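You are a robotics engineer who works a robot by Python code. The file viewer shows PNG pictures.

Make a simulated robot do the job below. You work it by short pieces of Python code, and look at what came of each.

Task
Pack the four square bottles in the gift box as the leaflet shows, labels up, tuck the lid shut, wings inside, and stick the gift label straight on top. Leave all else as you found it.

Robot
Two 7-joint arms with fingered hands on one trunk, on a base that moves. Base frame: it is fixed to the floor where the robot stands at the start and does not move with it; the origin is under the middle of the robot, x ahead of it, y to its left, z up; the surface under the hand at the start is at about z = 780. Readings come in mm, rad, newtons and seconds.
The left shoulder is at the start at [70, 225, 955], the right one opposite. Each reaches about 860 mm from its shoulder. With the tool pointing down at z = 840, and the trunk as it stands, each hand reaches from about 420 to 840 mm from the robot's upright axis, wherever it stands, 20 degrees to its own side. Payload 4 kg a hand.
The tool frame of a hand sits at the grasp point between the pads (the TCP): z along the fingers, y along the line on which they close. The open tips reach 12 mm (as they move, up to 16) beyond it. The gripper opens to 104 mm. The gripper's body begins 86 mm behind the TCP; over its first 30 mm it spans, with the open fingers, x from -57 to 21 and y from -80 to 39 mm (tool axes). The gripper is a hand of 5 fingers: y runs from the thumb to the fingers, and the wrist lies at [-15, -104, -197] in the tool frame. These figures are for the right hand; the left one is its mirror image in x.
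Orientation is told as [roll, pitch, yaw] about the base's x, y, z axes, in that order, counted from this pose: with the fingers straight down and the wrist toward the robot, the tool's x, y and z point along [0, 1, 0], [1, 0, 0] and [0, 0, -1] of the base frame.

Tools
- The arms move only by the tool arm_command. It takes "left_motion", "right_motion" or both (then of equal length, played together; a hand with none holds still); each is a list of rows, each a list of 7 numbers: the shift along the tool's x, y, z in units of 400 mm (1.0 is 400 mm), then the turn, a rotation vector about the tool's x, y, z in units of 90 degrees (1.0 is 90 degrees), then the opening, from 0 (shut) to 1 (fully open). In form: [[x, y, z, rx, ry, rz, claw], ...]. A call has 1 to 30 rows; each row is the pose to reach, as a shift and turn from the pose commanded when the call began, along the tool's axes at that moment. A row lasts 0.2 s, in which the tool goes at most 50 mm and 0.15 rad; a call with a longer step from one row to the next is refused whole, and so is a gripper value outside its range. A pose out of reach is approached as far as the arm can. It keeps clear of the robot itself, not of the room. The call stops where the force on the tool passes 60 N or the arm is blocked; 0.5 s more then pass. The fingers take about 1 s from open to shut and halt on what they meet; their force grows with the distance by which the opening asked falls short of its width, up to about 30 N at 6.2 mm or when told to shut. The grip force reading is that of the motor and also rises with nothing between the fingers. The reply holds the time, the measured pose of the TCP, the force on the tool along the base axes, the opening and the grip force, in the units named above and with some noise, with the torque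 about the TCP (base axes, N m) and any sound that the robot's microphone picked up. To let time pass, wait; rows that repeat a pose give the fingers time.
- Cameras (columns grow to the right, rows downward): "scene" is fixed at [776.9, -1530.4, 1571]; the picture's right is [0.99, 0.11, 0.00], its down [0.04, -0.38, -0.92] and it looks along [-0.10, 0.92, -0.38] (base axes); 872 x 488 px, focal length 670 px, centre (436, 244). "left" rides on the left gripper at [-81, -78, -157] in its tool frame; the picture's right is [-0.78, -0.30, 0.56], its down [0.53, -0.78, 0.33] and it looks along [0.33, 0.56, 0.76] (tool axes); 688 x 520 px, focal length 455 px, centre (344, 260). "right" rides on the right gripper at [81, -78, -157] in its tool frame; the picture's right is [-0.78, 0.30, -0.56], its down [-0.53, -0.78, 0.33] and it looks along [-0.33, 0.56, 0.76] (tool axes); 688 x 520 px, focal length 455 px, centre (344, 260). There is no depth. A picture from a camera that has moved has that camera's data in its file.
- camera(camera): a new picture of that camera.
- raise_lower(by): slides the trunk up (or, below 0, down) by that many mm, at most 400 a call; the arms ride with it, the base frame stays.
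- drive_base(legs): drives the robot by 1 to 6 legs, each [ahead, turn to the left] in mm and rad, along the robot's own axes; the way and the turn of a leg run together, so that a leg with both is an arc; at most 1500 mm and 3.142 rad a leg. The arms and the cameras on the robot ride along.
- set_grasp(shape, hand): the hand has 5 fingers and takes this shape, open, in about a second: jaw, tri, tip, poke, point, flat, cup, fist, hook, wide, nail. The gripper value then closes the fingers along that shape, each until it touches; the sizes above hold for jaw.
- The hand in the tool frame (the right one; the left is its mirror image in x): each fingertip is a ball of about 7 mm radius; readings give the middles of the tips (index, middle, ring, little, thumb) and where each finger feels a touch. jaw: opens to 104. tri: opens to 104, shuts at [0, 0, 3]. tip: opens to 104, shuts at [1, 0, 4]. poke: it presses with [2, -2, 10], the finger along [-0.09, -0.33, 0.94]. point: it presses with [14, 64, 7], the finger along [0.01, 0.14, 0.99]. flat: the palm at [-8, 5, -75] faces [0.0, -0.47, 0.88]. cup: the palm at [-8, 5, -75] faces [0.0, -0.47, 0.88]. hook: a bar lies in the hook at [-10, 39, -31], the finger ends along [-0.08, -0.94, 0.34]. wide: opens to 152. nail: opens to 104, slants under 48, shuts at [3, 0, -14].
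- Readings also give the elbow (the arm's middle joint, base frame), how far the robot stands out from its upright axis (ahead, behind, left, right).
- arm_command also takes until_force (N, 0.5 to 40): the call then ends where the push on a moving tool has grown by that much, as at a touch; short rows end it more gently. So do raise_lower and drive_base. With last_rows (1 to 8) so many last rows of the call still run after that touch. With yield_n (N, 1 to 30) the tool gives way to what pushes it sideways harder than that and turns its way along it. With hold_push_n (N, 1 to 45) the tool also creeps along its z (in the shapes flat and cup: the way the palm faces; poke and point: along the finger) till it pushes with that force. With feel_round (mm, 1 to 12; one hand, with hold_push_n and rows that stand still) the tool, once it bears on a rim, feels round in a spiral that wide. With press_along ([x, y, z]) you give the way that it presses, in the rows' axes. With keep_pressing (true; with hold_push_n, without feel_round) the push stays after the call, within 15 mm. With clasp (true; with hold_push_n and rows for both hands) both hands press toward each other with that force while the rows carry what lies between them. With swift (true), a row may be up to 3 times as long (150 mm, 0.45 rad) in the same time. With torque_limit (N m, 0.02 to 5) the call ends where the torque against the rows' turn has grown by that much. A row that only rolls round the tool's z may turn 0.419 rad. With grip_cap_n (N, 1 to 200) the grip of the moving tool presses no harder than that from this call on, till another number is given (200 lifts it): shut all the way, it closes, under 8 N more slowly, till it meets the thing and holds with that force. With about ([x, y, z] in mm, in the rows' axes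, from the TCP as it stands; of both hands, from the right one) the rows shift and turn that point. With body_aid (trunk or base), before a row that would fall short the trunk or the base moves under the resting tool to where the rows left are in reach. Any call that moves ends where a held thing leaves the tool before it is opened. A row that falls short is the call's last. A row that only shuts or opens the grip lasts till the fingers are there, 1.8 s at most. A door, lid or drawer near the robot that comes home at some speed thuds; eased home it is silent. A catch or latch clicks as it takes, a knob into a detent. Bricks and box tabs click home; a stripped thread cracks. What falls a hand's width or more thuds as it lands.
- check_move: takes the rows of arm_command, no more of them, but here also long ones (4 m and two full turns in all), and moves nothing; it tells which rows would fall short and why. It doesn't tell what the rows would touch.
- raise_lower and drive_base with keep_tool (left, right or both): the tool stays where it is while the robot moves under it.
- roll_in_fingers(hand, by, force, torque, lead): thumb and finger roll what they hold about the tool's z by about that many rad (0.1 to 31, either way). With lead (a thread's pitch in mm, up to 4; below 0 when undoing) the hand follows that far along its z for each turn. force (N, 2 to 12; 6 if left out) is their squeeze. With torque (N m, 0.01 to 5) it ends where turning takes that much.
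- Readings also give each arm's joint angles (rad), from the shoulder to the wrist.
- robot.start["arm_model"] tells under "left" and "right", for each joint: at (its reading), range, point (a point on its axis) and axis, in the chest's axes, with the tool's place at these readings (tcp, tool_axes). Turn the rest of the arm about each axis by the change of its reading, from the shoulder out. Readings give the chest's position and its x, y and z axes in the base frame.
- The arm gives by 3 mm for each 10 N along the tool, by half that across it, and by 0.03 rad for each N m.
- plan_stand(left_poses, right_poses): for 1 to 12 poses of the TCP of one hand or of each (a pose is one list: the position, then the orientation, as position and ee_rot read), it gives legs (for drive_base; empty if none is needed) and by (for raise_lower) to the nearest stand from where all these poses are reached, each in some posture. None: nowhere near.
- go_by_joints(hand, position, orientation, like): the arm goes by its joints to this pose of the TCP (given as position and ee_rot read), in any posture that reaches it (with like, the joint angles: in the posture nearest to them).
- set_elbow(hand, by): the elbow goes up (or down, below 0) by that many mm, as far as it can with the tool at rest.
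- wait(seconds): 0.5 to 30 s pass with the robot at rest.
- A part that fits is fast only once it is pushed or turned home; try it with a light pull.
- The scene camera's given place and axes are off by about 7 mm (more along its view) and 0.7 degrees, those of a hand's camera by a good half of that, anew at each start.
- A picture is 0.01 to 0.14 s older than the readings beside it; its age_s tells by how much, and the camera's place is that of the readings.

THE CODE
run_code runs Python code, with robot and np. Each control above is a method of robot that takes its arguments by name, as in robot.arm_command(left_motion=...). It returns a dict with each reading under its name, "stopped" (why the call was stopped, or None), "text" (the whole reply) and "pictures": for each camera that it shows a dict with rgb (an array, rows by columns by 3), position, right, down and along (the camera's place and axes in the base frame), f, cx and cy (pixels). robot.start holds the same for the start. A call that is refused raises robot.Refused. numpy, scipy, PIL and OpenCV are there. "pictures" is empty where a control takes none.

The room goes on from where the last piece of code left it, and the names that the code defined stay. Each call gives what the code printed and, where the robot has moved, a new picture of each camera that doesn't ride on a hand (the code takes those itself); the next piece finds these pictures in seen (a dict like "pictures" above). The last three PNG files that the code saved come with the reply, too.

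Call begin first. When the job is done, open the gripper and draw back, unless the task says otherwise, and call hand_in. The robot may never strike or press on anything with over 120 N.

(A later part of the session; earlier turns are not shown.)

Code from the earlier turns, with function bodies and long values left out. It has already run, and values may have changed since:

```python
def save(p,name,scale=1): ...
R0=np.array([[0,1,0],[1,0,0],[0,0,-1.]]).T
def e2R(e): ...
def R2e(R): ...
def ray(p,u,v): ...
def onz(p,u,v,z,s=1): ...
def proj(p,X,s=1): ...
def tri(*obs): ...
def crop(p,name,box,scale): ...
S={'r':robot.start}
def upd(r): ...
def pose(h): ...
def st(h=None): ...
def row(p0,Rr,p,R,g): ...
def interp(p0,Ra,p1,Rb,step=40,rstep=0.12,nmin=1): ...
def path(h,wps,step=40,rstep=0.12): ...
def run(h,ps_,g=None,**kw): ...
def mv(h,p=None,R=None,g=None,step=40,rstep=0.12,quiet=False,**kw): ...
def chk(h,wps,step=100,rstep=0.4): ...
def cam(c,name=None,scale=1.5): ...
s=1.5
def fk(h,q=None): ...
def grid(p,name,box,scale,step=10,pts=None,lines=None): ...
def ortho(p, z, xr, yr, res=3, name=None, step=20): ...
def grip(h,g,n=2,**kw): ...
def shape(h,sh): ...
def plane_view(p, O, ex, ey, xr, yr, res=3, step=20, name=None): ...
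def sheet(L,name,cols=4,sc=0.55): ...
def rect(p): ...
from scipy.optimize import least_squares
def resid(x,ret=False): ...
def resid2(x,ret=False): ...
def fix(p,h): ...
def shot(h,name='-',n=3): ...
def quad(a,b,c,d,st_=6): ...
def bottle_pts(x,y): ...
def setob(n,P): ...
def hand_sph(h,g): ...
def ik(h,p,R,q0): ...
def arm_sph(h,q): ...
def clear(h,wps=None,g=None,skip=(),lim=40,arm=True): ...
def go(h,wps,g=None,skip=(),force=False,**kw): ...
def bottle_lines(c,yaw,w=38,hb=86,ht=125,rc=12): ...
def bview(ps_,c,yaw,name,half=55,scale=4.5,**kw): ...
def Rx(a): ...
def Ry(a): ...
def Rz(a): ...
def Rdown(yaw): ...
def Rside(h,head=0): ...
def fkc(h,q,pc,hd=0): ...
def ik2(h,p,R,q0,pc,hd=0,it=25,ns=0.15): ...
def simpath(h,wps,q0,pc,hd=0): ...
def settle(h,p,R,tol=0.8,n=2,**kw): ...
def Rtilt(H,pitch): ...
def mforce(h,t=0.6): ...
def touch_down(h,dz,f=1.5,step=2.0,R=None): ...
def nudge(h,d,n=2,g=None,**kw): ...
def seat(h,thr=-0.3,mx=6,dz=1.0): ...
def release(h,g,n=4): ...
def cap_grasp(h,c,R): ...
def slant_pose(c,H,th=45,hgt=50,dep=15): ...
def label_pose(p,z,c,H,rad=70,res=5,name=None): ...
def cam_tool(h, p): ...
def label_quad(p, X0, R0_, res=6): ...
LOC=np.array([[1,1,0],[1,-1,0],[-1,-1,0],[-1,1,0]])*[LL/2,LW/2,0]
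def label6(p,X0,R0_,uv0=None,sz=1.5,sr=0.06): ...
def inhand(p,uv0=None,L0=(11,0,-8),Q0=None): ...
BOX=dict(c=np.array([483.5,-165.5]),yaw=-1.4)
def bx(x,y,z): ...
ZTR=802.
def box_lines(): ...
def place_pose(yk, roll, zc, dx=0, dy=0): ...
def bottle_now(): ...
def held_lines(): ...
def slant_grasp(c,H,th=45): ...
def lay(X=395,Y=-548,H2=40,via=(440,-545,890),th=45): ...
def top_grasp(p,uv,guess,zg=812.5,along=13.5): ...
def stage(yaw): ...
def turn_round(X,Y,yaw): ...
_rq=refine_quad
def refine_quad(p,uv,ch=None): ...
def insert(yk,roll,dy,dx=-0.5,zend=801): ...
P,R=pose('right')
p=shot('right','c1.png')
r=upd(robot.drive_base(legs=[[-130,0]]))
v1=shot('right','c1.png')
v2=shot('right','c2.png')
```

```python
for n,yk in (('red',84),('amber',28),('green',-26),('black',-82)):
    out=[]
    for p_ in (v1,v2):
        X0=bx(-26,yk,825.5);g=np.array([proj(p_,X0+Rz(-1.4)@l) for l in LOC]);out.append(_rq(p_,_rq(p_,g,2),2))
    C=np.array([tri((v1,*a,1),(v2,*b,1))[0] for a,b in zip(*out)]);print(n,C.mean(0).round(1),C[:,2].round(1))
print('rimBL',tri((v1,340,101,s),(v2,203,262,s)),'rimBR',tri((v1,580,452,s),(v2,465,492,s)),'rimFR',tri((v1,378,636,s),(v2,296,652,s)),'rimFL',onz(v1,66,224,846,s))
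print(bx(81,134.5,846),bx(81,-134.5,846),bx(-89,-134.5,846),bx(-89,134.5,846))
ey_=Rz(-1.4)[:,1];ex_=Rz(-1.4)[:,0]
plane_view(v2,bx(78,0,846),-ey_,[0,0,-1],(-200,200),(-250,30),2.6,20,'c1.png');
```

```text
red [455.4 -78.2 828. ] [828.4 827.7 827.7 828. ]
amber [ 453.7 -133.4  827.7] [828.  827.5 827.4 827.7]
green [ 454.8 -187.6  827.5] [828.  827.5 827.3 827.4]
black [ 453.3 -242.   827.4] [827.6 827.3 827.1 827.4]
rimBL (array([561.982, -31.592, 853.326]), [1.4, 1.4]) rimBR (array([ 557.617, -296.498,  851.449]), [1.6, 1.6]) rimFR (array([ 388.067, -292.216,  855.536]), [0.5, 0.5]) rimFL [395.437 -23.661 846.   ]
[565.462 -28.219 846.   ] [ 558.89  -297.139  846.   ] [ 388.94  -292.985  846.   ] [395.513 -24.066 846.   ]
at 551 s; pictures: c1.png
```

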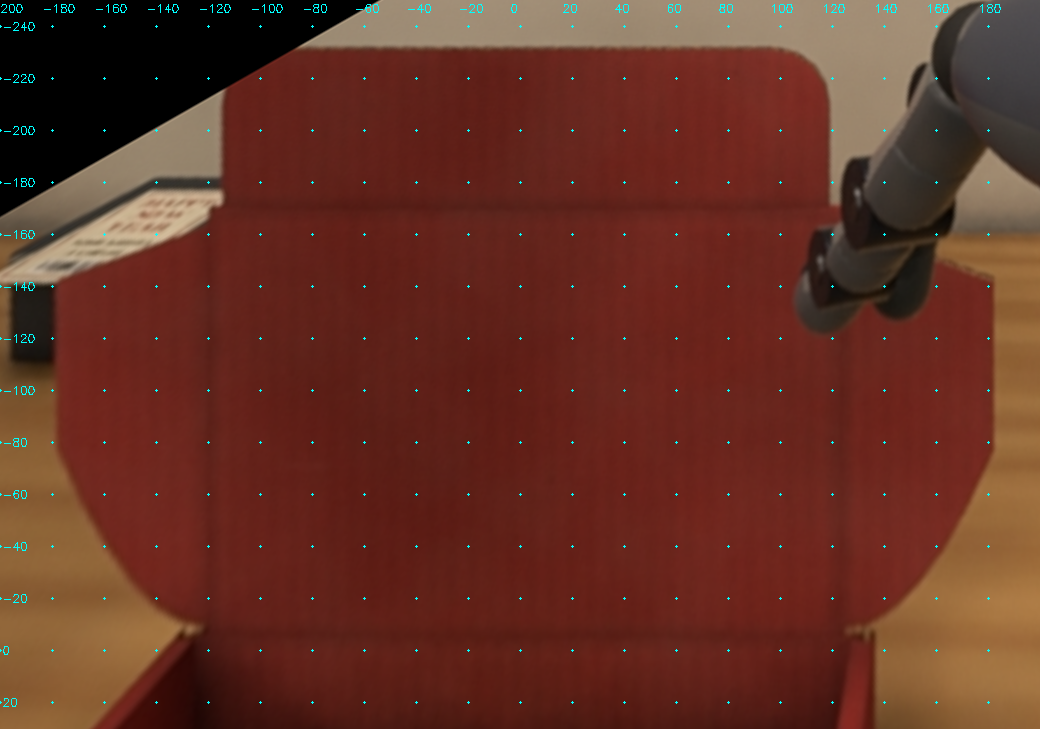

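```python
BOX['c']=np.array([480.8,-162.]);ZRIM=850.
HX=78.5
def lidpt(s_,y,n,al):
    # s along the lid from the hinge, n out of the lid's outer face; al = opening angle (90 upright, 0 shut)
    a=np.radians(al);return bx(HX-s_*np.cos(a)+n*np.sin(a),y,ZRIM+s_*np.sin(a)+n*np.cos(a))
def lidR(al): return Rz(BOX['yaw'])@Ry(al-90)   # columns: outer normal, y, along the lid
def wingpose(h,phi,al=90,s_=130,d=36,tilt=30,off=0):
    sg=-1 if h=='right' else 1
    Rw=lidR(al)@Rz(sg*phi)
    return lidpt(s_,sg*122.5,0,al)+Rw@np.array([off,sg*d,0]),Rw@Rx(-sg*tilt)@R0
def set_lid(al,pr_=0,pl_=0,fl=0):
    P=[quad(lidpt(0,122,0,al),lidpt(0,-122,0,al),lidpt(164,-122,0,al),lidpt(164,122,0,al),4)]
    f=np.radians(fl);P.append(quad(lidpt(164,117,0,al),lidpt(164,-117,0,al),lidpt(164+61*np.cos(f),-117,-61*np.sin(f),al),lidpt(164+61*np.cos(f),117,-61*np.sin(f),al),4))
    setob('lid',np.vstack(P))
    for n,sg,ph in (('wingR',-1,pr_),('wingL',1,pl_)):
        a=np.radians(ph);f_=lambda s_,d:lidpt(s_,sg*(122.5+d*np.cos(a)),-d*np.sin(a),al)
        setob(n,np.vstack([quad(f_(72,0),f_(72,58),f_(136,58),f_(156,0),4),quad(f_(3,0),f_(8,18),f_(72,58),f_(72,0),4)]))
def set_walls():
    setob('walls',np.vstack([quad(bx(-89,y,780),bx(81,y,780),bx(81,y,ZRIM),bx(-89,y,ZRIM),3) for y in (-134.5,-126.5,126.5,134.5)]+[quad(bx(-88,-134,780),bx(-88,134,780),bx(-88,134,ZRIM),bx(-88,-134,ZRIM),3)]))
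set_lid(90);set_walls()
T,R=wingpose('right',0)
w=[([470,-420,1100],Rx(25)@R0),(T-R[:,2]*60,R),(T,R)]+[wingpose('right',a) for a in (30,60,90,110,130)]
print(chk('right',w,rstep=0.25).split('\n')[0]);clear('right',w[:-1],g=20,skip=['wingR']);clear('right',w,g=20,skip=['wingR'])
```

```text
right hand would fall short: row 16, 17, 18, 19 (row 16: joint 6, 7 at its end (1 is at the shoulder); short by 6.0 mm and 0.157 rad; another posture of the arm reaches the last pose; with body_aid the robot looks for a place from which the rows are in reach)
clear: {('hand', 'lid'): (19.6, 'wp', 30, 'sph', 15)} ikerr 64.0 elbow [ 333. -451. 1191.] q [ 1.75  0.82 -1.76  1.95  1.15 -2.01  3.  ]
clear: {('hand', 'lid'): (7.5, 'wp', 33, 'sph', 17)} ikerr 116.1 elbow [ 382. -360. 1246.] q [ 1.92  0.48 -2.05  1.4   1.54 -2.01  3.  ]
at 551 s; pictures: scene
```

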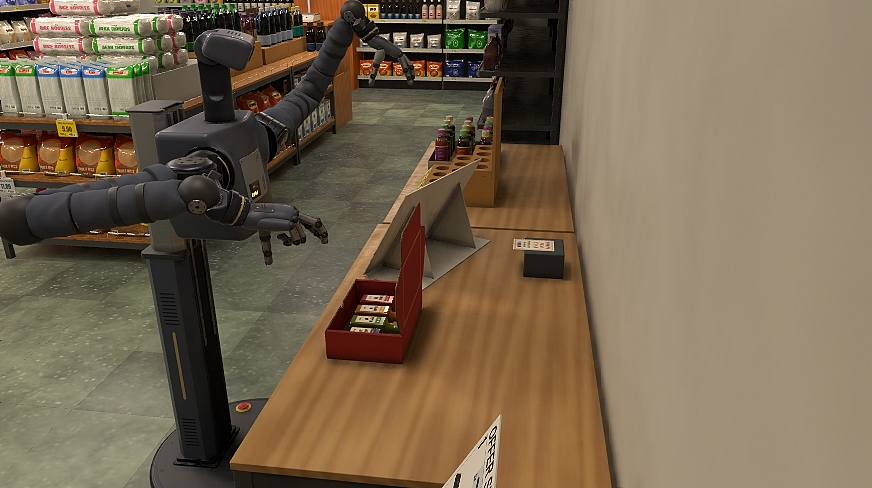

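```python
print(S['r']['right_fingertips'])
IDX={'right':np.array([8.,59,3]),'left':np.array([-8.,59,3])}
def wingtip(h,phi,al=90,s_=124,d=36,off=8.5):
    sg=-1 if h=='right' else 1
    return lidpt(s_,sg*122.5,0,al)+lidR(al)@Rz(sg*phi)@np.array([off,sg*d,0])
def pushR(h,phi):
    sg=-1 if h=='right' else 1;t=np.clip(phi/130,0,1)
    return Rz(sg*25*t)@Ry(-25*t)@Rx(-sg*20)@R0
def pushpose(h,phi,**kw):
    R=pushR(h,phi);return wingtip(h,phi,**kw)-R@IDX[h],R
T,R=pushpose('right',0,off=20)
w=[([470,-420,1080],R),(T+[0,-30,50],R),(T,R)]
w2=[pushpose('right',a) for a in (0,15,30,45,60,75,90,105,120,135)]
print(chk('right',w+w2,rstep=0.25).split('\n')[0]);clear('right',w,g=104);clear('right',w+w2[:7],g=104,skip=['wingR']);clear('right',w+w2,g=104,skip=['wingR'])
go('right',w,step=25)
f0=mforce('right');print(f0)
for a in (0,15,30):
    mv('right',*pushpose('right',a),step=4,quiet=True,until_force=6);print(a,mforce('right',1.0),S['r']['stopped'],S['r'].get('right_touch'))
p=shot('right','c1.png');ps=cam('scene','-');crop(ps,'c2.png',(300,180,500,380),4)
```

```text
[[9.0, 56.1, 4.5], [-9.1, 59.1, 4.2], [-25.4, -8.0, -54.7], [-36.4, -7.8, -62.3], [0.5, -59.1, 2.4]]
right hand would fall short: row 11, 12, 13, 14 (row 11: joint 4 at its end (1 is at the shoulder); short by 9.0 mm and 0.052 rad; the last pose is in reach with the trunk moved by 100.0 mm; with body_aid the robot looks for a place from which the rows are in reach)
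clear: {('hand', 'wingR'): (13.0, 'wp', 10, 'sph', 0), ('hand', 'lid'): (33.9, 'wp', 10, 'sph', 0)} ikerr 0.0 elbow [ 135. -553. 1145.] q [ 1.18  1.51 -1.16  2.04  1.47 -0.88  0.68]
clear: {('hand', 'lid'): (29.5, 'wp', 16, 'sph', 0)} ikerr 10.2 elbow [ 102. -555. 1154.] q [ 1.1   1.61 -1.36  2.51  0.4  -0.9   1.72]
clear: {('hand', 'lid'): (23.9, 'wp', 20, 'sph', 0)} ikerr 28.2 elbow [ 180. -539. 1097.] q [ 0.94  1.32 -1.34  2.51  0.05 -1.3   1.9 ]
right t=554.3 p [ 515.7 -330.1  975.1] e [0.349 0.002 0.002] F [ 0.7 -0.4 -0.4] T [0.01 0.   0.  ] gap 103.0 gf 0.0 | stop: None
clear: {('hand', 'lid'): (32.1, 'wp', 0, 'sph', 0), ('hand', 'wingR'): (11.9, 'wp', 0, 'sph', 0)} ikerr 0.0 elbow [ 134. -554. 1145.] q [ 1.11  1.51 -1.09  2.05  1.46 -0.88  0.68]
[ 0.17 -0.02  0.17]
0 [0.64 0.19 0.81] None [[9.8, 42.8, -16.7], None, None, None, None]
15 [ 1.01 -0.31  0.47] None [[9.1, 41.4, -16.9], None, None, None, None]
30 [ 1.11 -0.24  0.03] None [[9.0, 43.3, -15.4], None, None, None, None]
at 561 s; pictures: scene, c1.png, c2.png
```

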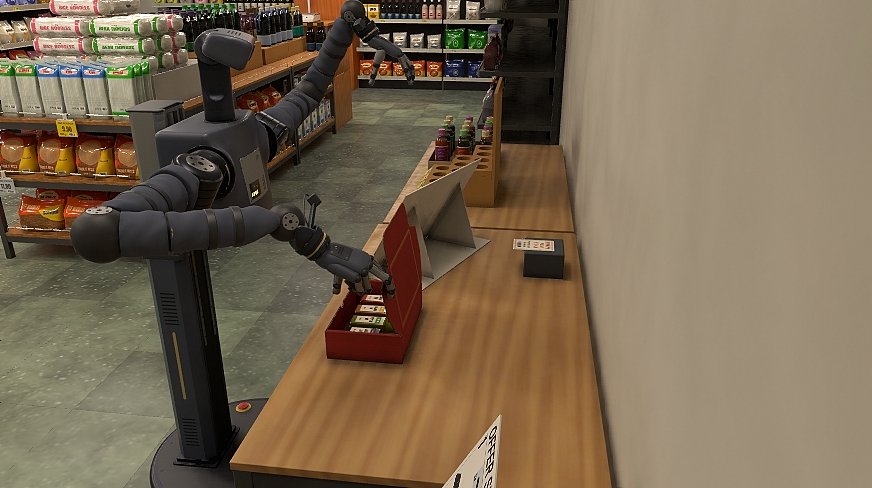

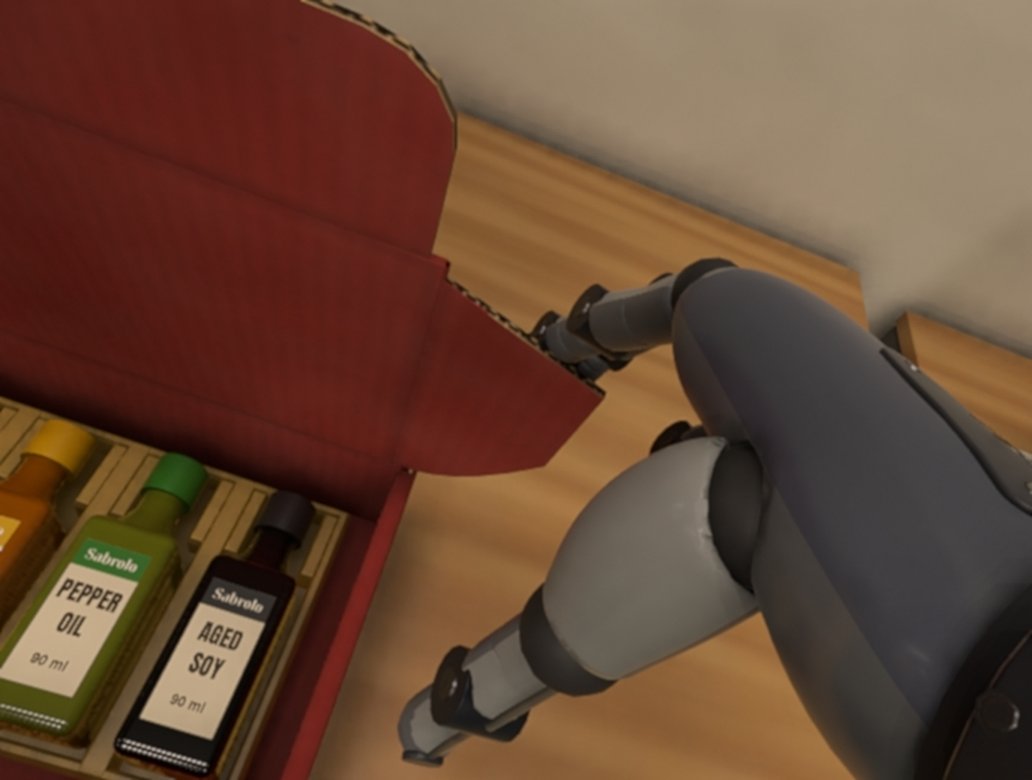

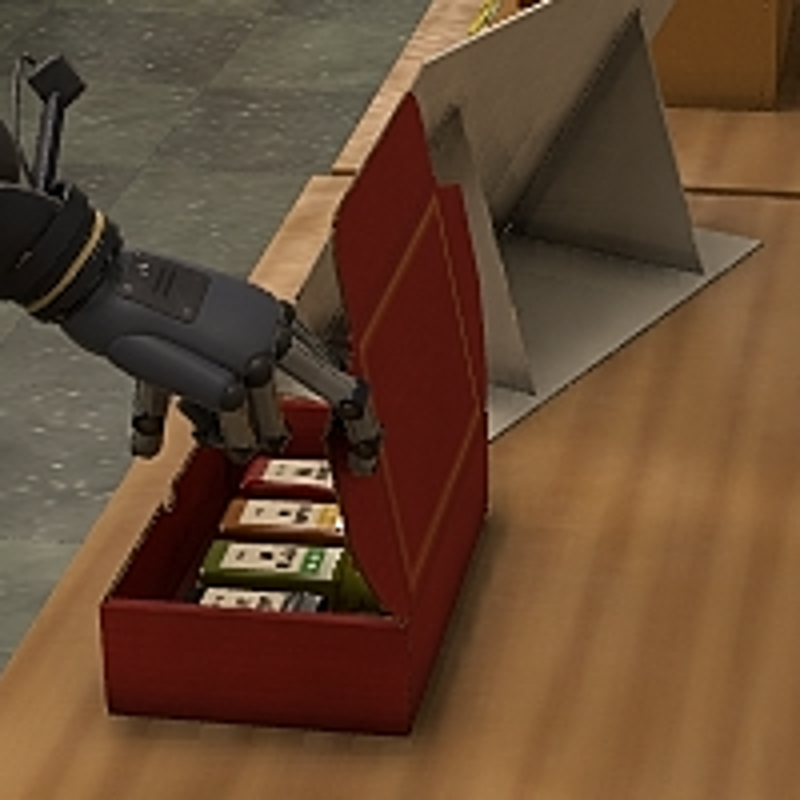

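```python
T,R=pushpose('right',0,off=22)
mv('right',T,R,step=6);upd(robot.wait(seconds=1.5));print(S['r'].get('right_touch'))
p=shot('right');ps=cam('scene','-');crop(ps,'c2.png',(300,180,500,380),4)
def lid_lines(al,pr_=0,pl_=0,fl=0):
    L=[];c_=[lidpt(0,122.5,0,al),lidpt(0,-122.5,0,al),lidpt(164,-122.5,0,al),lidpt(164,122.5,0,al)];L+=[(c_[i],c_[(i+1)%4]) for i in range(4)]
    f=np.radians(fl);g=lambda t,y:lidpt(164+t*np.cos(f),y,-t*np.sin(f),al)
    c_=[g(0,117),g(45,117),g(57,111),g(61,100),g(61,-100),g(57,-111),g(45,-117),g(0,-117)];L+=list(zip(c_,c_[1:]))
    for sg,ph in ((-1,pr_),(1,pl_)):
        a=np.radians(ph);f_=lambda s_,d:lidpt(s_,sg*(122.5+d*np.cos(a)),-d*np.sin(a),al)
        c_=[f_(156,0),f_(136,58),f_(72,58),f_(40,42),f_(12,22),f_(3,6)];L+=list(zip(c_,c_[1:]))
    return L
grid(p,'c1.png',(0,0,688,520),1.5,0,lines=lid_lines(90));
```

```text
right t=563.0 p [ 518.5 -332.4  973.7] e [ 0.343 -0.009 -0.006] F [-0.8 -0.6  0.4] T [-0.02 -0.01  0.  ] gap 103.2 gf 0.0 | stop: None
None
at 564 s; pictures: scene, c2.png, c1.png
```

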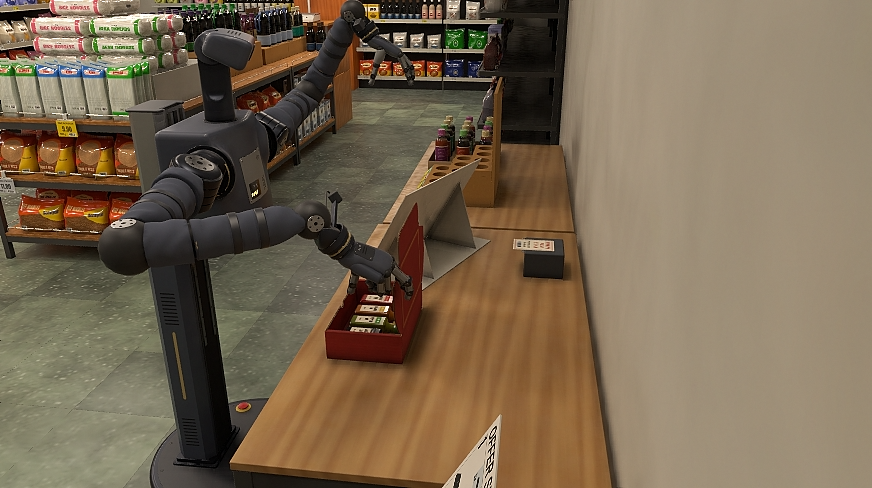

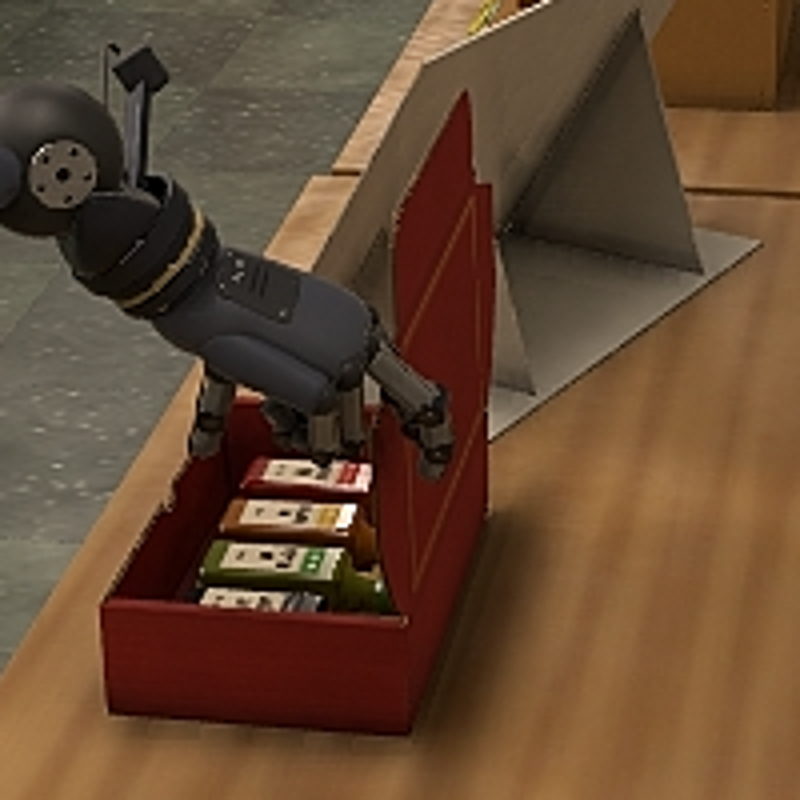

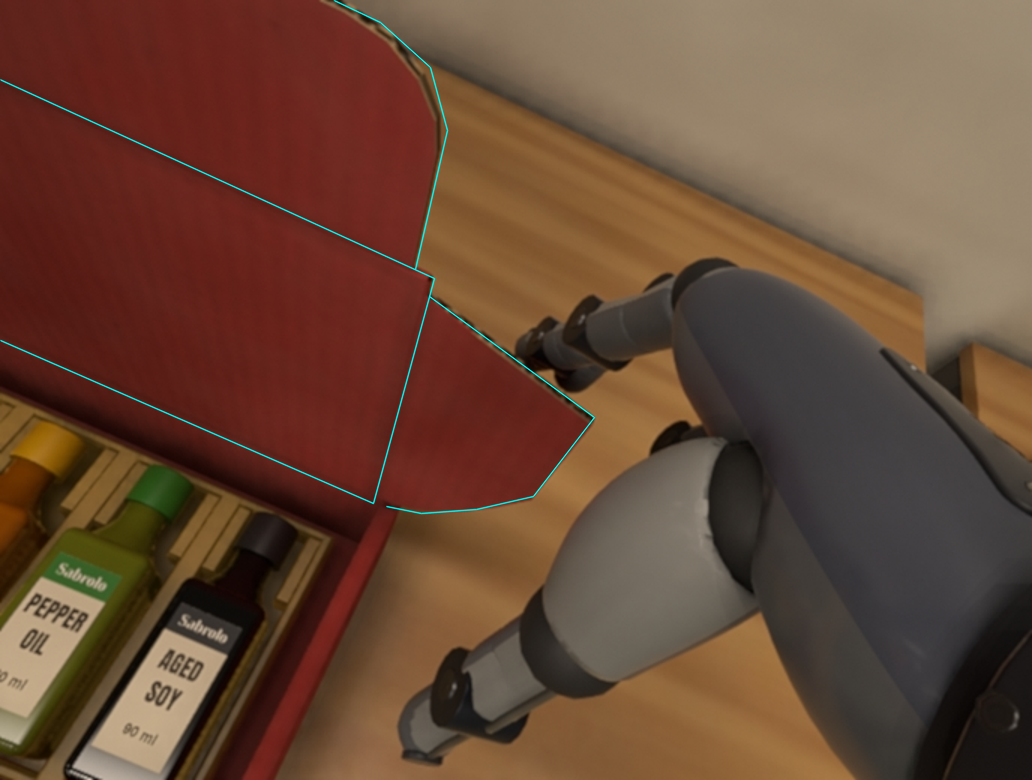

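```python
r=upd(robot.raise_lower(by=90,keep_tool='right'));print(r['chest position'])
r=grip('right',72/104);print(r['right_fingertips']);IDX['right']=np.array(r['right_fingertips'][0]);IDX['left']=IDX['right']*[-1,1,1]
mv('right',*pushpose('right',0,off=16,al=89),step=6)
shape('left','tri');r=grip('left',0.02,grip_cap_n=10);print(r['left_fingertips'])
def stop_pose(h,al=89,s_=138,y=70,gap=0):
    sg=-1 if h=='right' else 1
    R=Rz(-sg*25)@Ry(-55)@R0
    return lidpt(s_,sg*y,-1.5-14-gap,al),R
T,R=stop_pose('left',gap=30)
w=[([400,200,1250],Rz(-20)@Ry(-20)@R0),([420,-30,1100],R),(T,R)]
print(chk('left',w,rstep=0.25).split('\n')[0]);clear('left',w,lim=60)
w2=[pushpose('right',a) for a in (0,15,30,45,60,75,90,105,120,135)]
print(chk('right',w2,rstep=0.25).split('\n')[0])
```

```text
[27.6, -0.3, 1241.0]
[[9.4, 43.3, 3.4], [-9.3, 41.9, 4.5], [-25.4, -8.0, -54.7], [-36.4, -7.8, -62.3], [-0.3, -43.5, 2.5]]
right t=568.9 p [ 525.9 -333.1  974.1] e [ 0.352 -0.001  0.005] F [ 0.1  0.  -0.1] T [0.01 0.   0.01] gap 69.9 gf 0.0 | stop: None
[[-9.3, 8.0, 3.5], [9.5, 8.2, 3.9], [24.8, -7.0, -55.2], [36.1, -7.8, -61.8], [-0.4, -9.1, 2.8]]
left hand would fall short: row 3, 4, 5, 6, 7, 8 (row 3: joint 4 at its end (1 is at the shoulder); short by 26.0 mm and 0.052 rad; another posture of the arm reaches the last pose; with body_aid the robot looks for a place from which the rows are in reach)
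clear: {('hand', 'lid'): (30.2, 'wp', 25, 'sph', 4), ('hand', 'wingL'): (50.8, 'wp', 25, 'sph', 12)} ikerr 86.5 elbow [ 428.  208. 1232.] q [ 1.59 -0.01 -2.41  2.   -0.33 -1.71  2.33]
every row is in reach
at 574 s; pictures: scene
```

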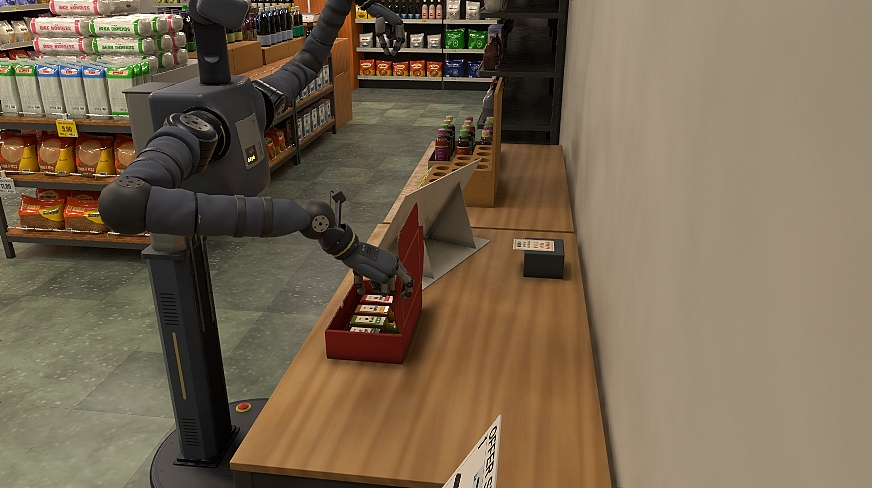

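```python
def stop_pose(h,al=89,s_=138,y=70,gap=0,pitch=-45,yaw=30):
    sg=-1 if h=='right' else 1
    R=Rz(-sg*yaw)@Ry(pitch)@R0
    return lidpt(s_,sg*y,-1.5-14-gap,al),R
st('left')
for pitch,yaw in ((-45,30),(-35,40),(-45,45)):
    T,R=stop_pose('left',gap=30,pitch=pitch,yaw=yaw)
    w=[([540,300,1300],Rz(-20)@Ry(-10)@R0),([520,50,1200],Rz(-30)@Ry(-20)@R0),([490,-70,1080],R),(T,R)]
    print(chk('left',w,rstep=0.25).split('\n')[0]);clear('left',w,lim=60)
```

```text
left t=573.7 p [ 408.3  480.  1355.6] e [ 0.    -0.002  0.199] F [0.1 0.  0.1] T [ 0.04  0.03 -0.01] gap 2.5 gf 0.1 | stop: None
every row is in reach
clear: {('hand', 'lid'): (28.3, 'wp', 26, 'sph', 5), ('hand', 'wingL'): (43.4, 'wp', 26, 'sph', 13)} ikerr 0.0 elbow [ 407.  309. 1162.] q [ 1.35  0.31 -2.02  2.07 -0.39 -1.33  1.88]
every row is in reach
clear: {('hand', 'lid'): (23.3, 'wp', 26, 'sph', 13), ('hand', 'wingL'): (34.3, 'wp', 26, 'sph', 13)} ikerr 0.0 elbow [ 398.  344. 1173.] q [ 1.37  0.43 -1.89  2.08 -0.15 -0.99  1.67]
every row is in reach
clear: {('hand', 'lid'): (25.4, 'wp', 26, 'sph', 13), ('hand', 'wingL'): (33.3, 'wp', 26, 'sph', 13)} ikerr 0.0 elbow [ 370.  371. 1124.] q [ 1.18  0.52 -1.8   2.05 -0.5  -0.82  1.72]
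at 574 s; pictures: scene
```

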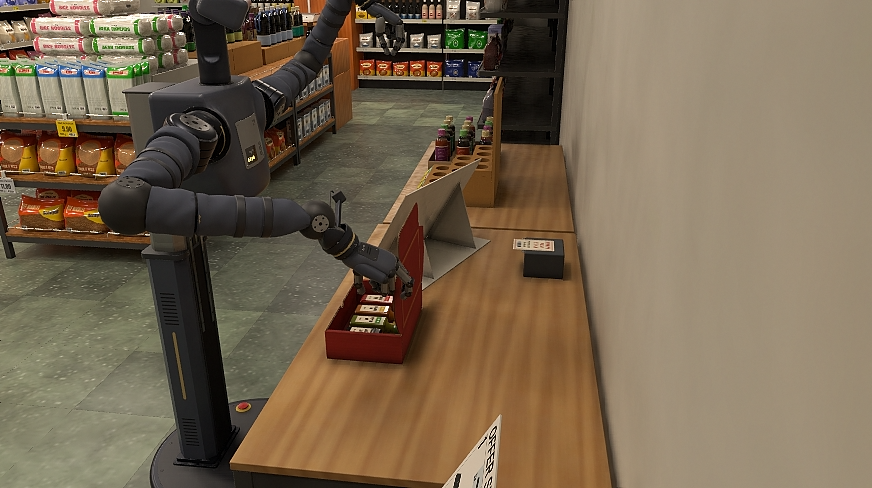

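```python
T,R=stop_pose('left',gap=30,pitch=-50,yaw=25,y=75)
w=[([540,300,1300],Rz(-20)@Ry(-10)@R0),([520,50,1200],Rz(-30)@Ry(-20)@R0),([490,-70,1080],R),(T,R)]
go('left',w)
T,R=stop_pose('left',gap=0,pitch=-50,yaw=25,y=75)
mv('left',T,R,step=5,until_force=2);clear('left')
def both_forces(tag=''):
    r=upd(robot.wait(seconds=0.8));print(tag,'FR',np.array(r['right_mean force']),'FL',np.array(r['left_mean force']),r.get('right_touch'),r.get('left_touch'))
both_forces()
for a in (0,15,30,45):
    r=mv('right',*pushpose('right',a,al=89,d=38),step=4,quiet=True,until_force=8);both_forces(a)
    if r['stopped']: print(r['stopped']);break
p=shot('right');grid(p,'c1.png',(0,0,688,520),1.5,0,lines=lid_lines(89,45));ps=cam('scene','-');crop(ps,'c2.png',(300,180,500,380),4)
```

```text
left t=578.4 p [516.1 -88.7 986. ] e [-0.004 -0.876 -0.431] F [-0.8  0.8 -0.3] T [ 0.    0.02 -0.01] gap 2.1 gf 0.1 | stop: None
clear: {('hand', 'lid'): (27.1, 'wp', 0, 'sph', 4)} ikerr 0.0 elbow [ 413.  283. 1165.] q [ 1.36  0.23 -2.12  2.03 -0.45 -1.51  1.99]
left t=579.9 p [540.8 -85.7 988.1] e [ 0.011 -0.869 -0.442] F [ 0.   0.1 -0.1] T [ 0.    0.02 -0.01] gap 2.1 gf 0.2 | stop: None
clear: {('hand', 'lid'): (2.6, 'wp', 0, 'sph', 4), ('hand', 'wingL'): (25.0, 'wp', 0, 'sph', 12)} ikerr 0.0 elbow [ 413.  289. 1172.] q [ 1.38  0.25 -2.09  1.98 -0.43 -1.42  1.99]
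 FR [-0.09 -0.1  -0.15] FL [ 0.04  0.25 -0.17] None None
0 FR [0.47 0.16 0.1 ] FL [-0.3  -0.05  0.15] [[9.5, 36.3, 4.0], None, None, None, None] [None, [11.4, 27.8, 0.4], None, None, None]
15 FR [ 2.58 -0.73  0.32] FL [-1.93 -0.27  0.32] [[9.5, 37.9, 4.2], None, None, None, None] [None, [11.4, 27.0, 0.4], None, None, None]
30 FR [ 1.34 -1.64  0.51] FL [-1.48 -0.3   0.05] [[10.1, 36.2, 3.4], None, None, None, None] [None, [12.4, 27.5, -0.2], None, None, None]
45 FR [ 1.47 -1.5   0.9 ] FL [-1.4   0.1  -0.42] [[11.4, 39.2, -19.8], None, None, None, None] [None, [10.1, 28.2, 0.2], None, None, None]
at 588 s; pictures: scene, c1.png, c2.png
```

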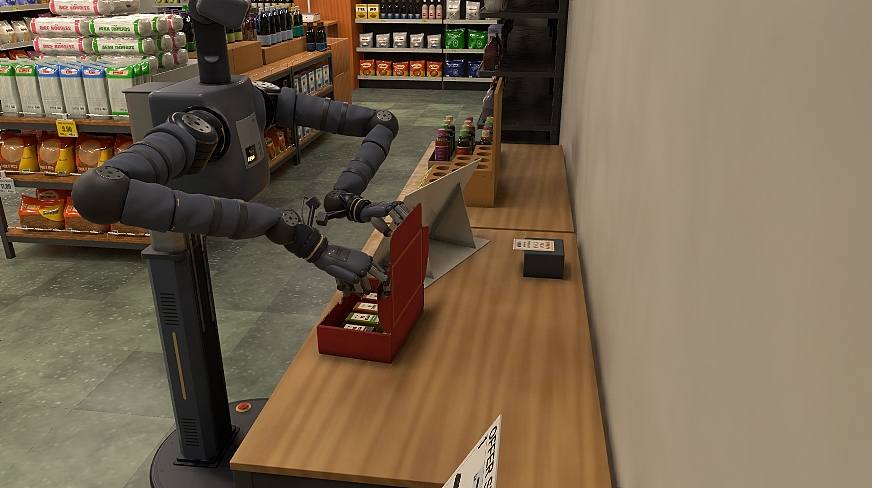

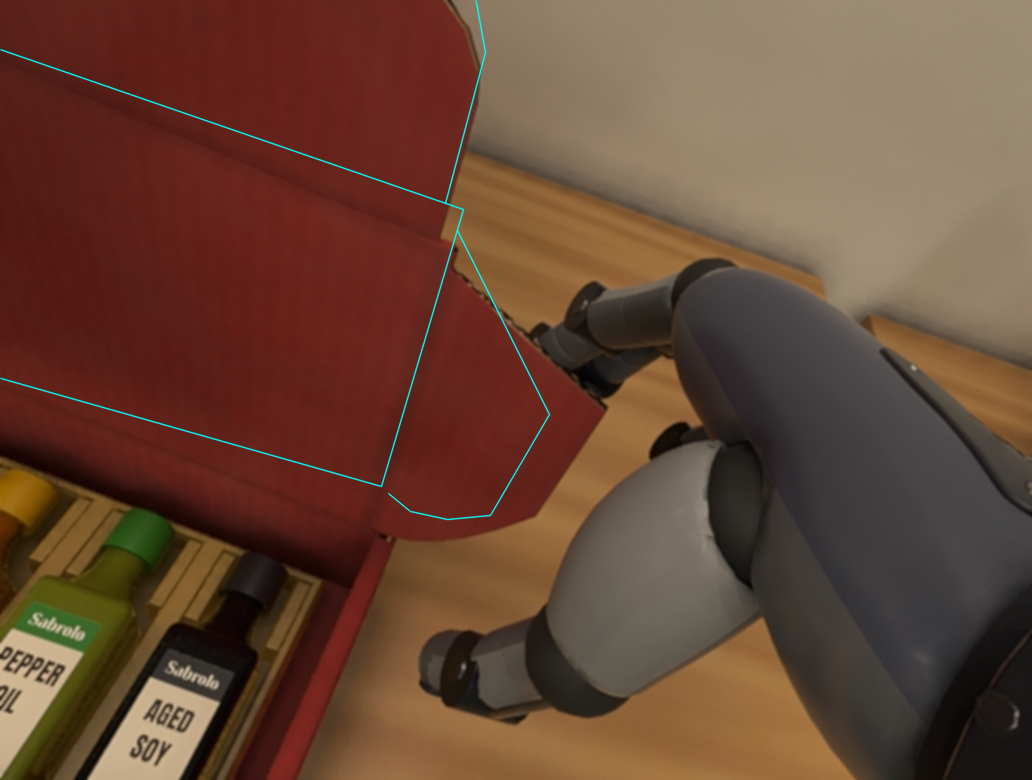

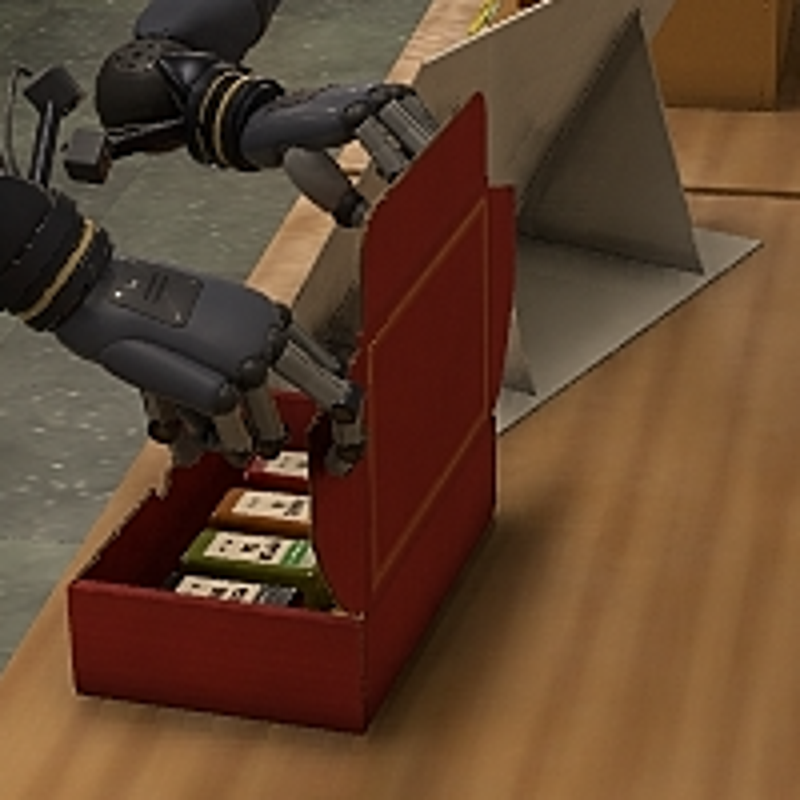

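```python
P,R=pose('left');mv('left',P+[-25,0,0],None,step=6,quiet=True)
P,R=pose('right');mv('right',P+[14,-8,0],None,step=5,quiet=True);P,R=pose('right');mv('right',P+[0,-35,50],None,step=12)
go('left',[([470,-40,1100],Rz(-30)@Ry(-35)@R0),([500,60,1200],Rz(-40)@Ry(-10)@R0)])
go('left',[([460,-80,1130],Rz(-65)@Ry(-5)@R0)])
go('right',[([430,-330,1060],e2R([0.25,0.0,0.25]))],g=1.0)
upd(robot.wait(seconds=0.5));v1=shot('right','c1.png');v2=shot('left','c2.png')
```

```text
right t=592.7 p [ 501.6 -365.4 1018.2] e [ 0.354 -0.147 -0.154] F [-0.2  0.8 -0.1] T [ 0.    0.   -0.03] gap 69.3 gf 0.0 | stop: None
left t=595.5 p [ 500.5   63.8 1199.9] e [-0.006 -0.173 -0.701] F [ 0.2 -0.7  0.6] T [0.01 0.03 0.03] gap 2.5 gf 0.0 | stop: None
clear: {} ikerr 0.0 elbow [ 289.  452. 1388.] q [ 2.24  0.81 -1.88  2.14  1.53 -0.83  0.76]
left t=597.1 p [ 458.4  -81.5 1129.5] e [ 0.003 -0.088 -1.137] F [-0.1  0.6  0.3] T [0.01 0.   0.01] gap 2.5 gf 0.1 | stop: None
clear: {} ikerr 0.0 elbow [ 376.  336. 1382.] q [ 2.05  0.4  -1.84  1.99  1.57 -0.67  0.56]
right t=598.5 p [ 430.5 -330.3 1058. ] e [0.246 0.    0.257] F [ 0.3 -0.4 -0.2] T [ 0.    0.   -0.02] gap 103.9 gf 0.0 | stop: None
clear: {} ikerr 0.0 elbow [  66. -553. 1269.] q [ 1.08  1.74 -1.13  2.25  1.66 -0.8   0.32]
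at 599 s; pictures: scene, c1.png, c2.png
```

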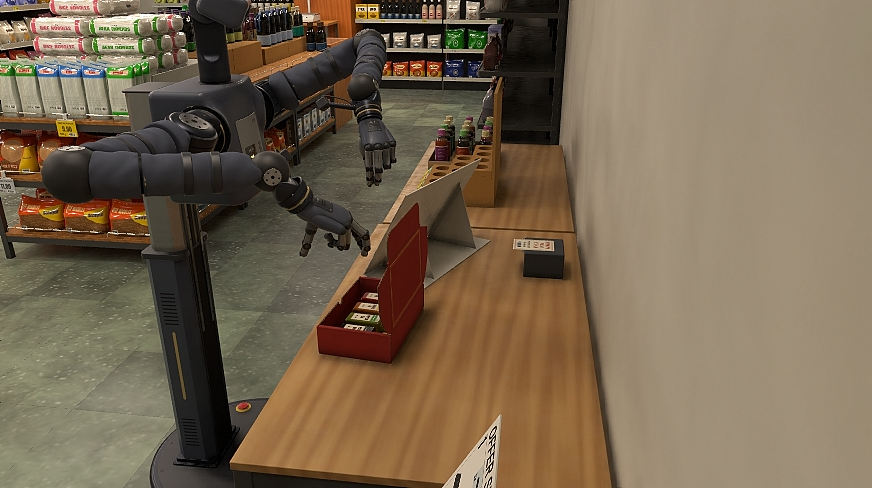

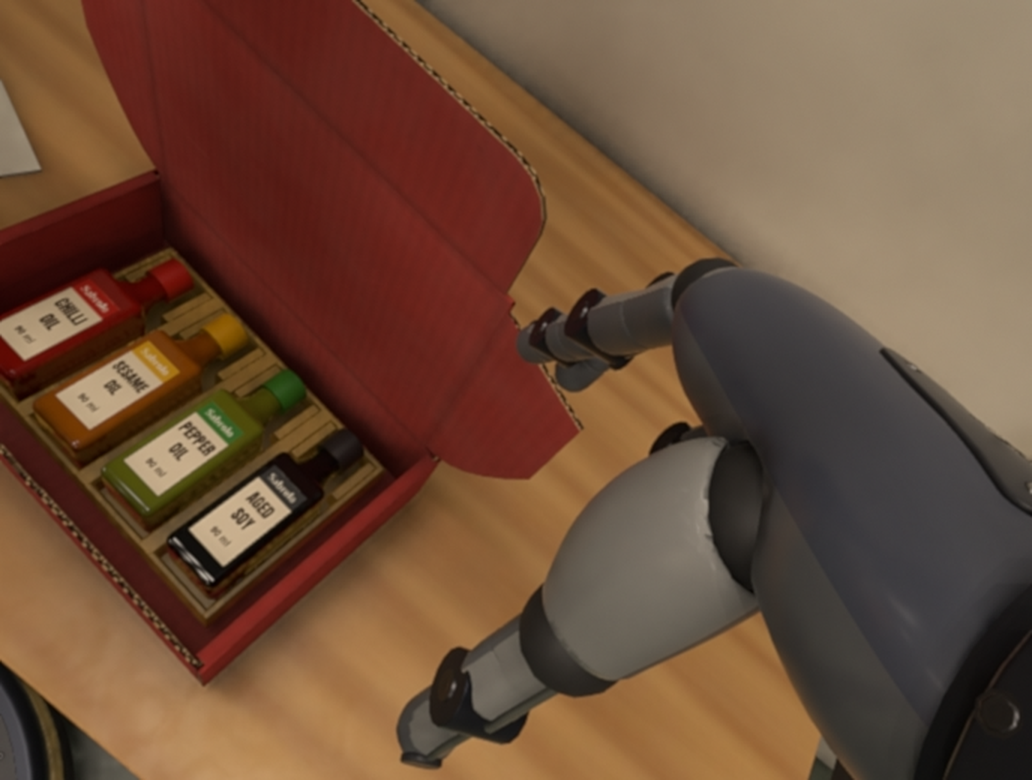

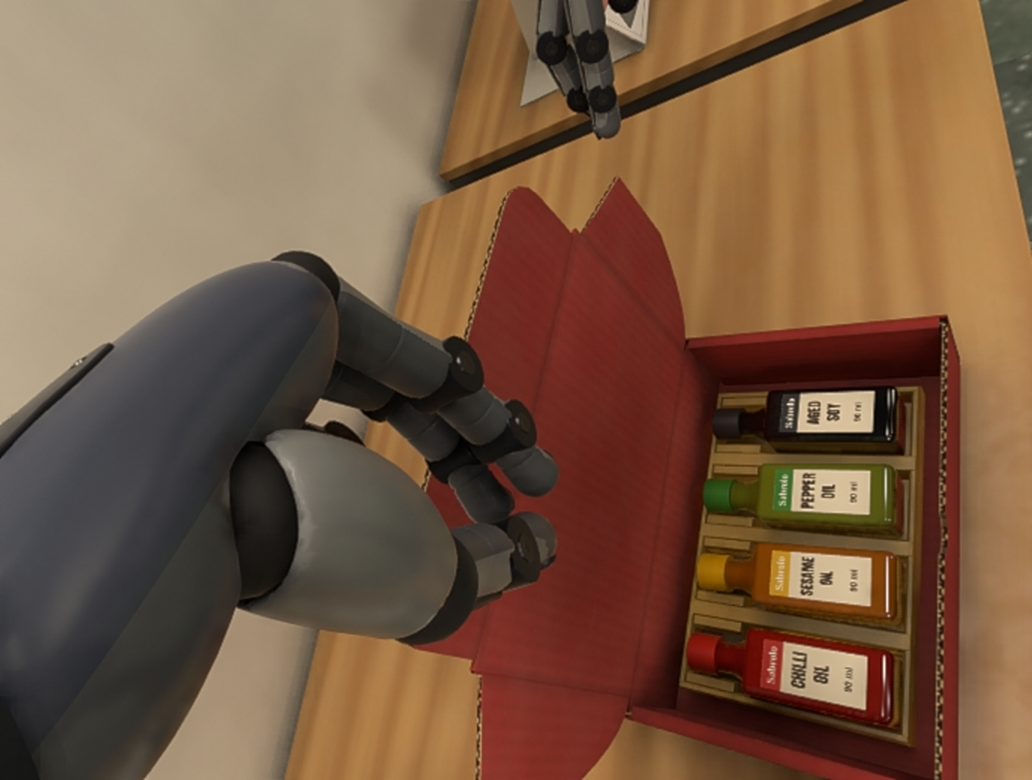

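```python
LID=dict(al=89.,pr=0.,pl=0.,fl=0.)
def mpt(n):
    al=LID['al']
    def wing(sg,s_,d):
        a=np.radians(LID['pr' if sg<0 else 'pl']);return lidpt(s_,sg*(122.5+d*np.cos(a)),-d*np.sin(a),al)
    def flap(t,y):
        f=np.radians(LID['fl']);return lidpt(164+t*np.cos(f),y,-t*np.sin(f),al)
    sg=1 if n[-1]=='L' else -1
    return {'rimF':lambda:bx(-89,sg*134,ZRIM),'rimB':lambda:bx(79,sg*134,ZRIM),'footF':lambda:bx(-89,sg*134,781),'lidT':lambda:lidpt(164,sg*122.5,0,al),
            'wingT':lambda:wing(sg,136,58),'wingB':lambda:wing(sg,72,58),'flapC':lambda:flap(56,sg*112),'trayF':lambda:bx(-68.5,sg*108.5,ZTR),'trayB':lambda:bx(68.5,sg*108.5,ZTR)}[n[:-1]]()
def fit(obs,free=('al','pr','pl','fl'),box=True):
    x0=np.r_[BOX['c'],BOX['yaw'],[LID[k_] for k_ in free]]
    def ap(x):
        if box: BOX['c']=x[:2].copy();BOX['yaw']=x[2]
        for k_,v in zip(free,x[3:]): LID[k_]=v
    def f(x):
        ap(x);return np.r_[np.ravel([proj(p_,mpt(n))-np.array([u,v])/1.5 for p_,n,u,v in obs]),(x-x0)*0.01]
    so=least_squares(f,x0,loss='soft_l1',f_scale=2);ap(so.x)
    print(BOX,{k_:round(float(v),1) for k_,v in LID.items()},'res',np.linalg.norm(so.fun[:2*len(obs)].reshape(-1,2),axis=1).round(1))
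    set_lid(LID['al'],LID['pr'],LID['pl'],LID['fl']);set_walls()
def show(p_,name): grid(p_,name,(0,0,688,520),1.5,0,lines=lid_lines(LID['al'],LID['pr'],LID['pl'],LID['fl'])+box_lines()[-8:]);
fit([(v1,'rimFR',204,686),(v1,'rimBR',439,460),(v1,'rimBL',156,169),(v1,'lidTR',514,302),(v1,'wingTR',581,428),(v1,'wingBR',530,479),(v2,'rimFR',946,315),(v2,'rimBR',686,339),(v2,'rimBL',628,718),(v2,'lidTR',576,229),(v2,'lidTL',471,673),(v2,'wingTR',617,178),(v2,'wingBR',660,230),(v2,'flapCR',515,188),(v1,'flapCR',541,188)],free=('al','pr','fl'))
show(v1,'c1.png');show(v2,'c2.png')
```

```text
{'c': array([ 471.028, -155.356]), 'yaw': np.float64(-8.043907119681641)} {'al': 89.1, 'pr': 2.6, 'pl': 0.0, 'fl': 0.7} res [8.7 1.  1.3 1.8 2.  0.4 1.6 1.4 1.4 2.3 1.3 1.2 3.9 0.5 8.1]
at 599 s; pictures: c1.png, c2.png
```

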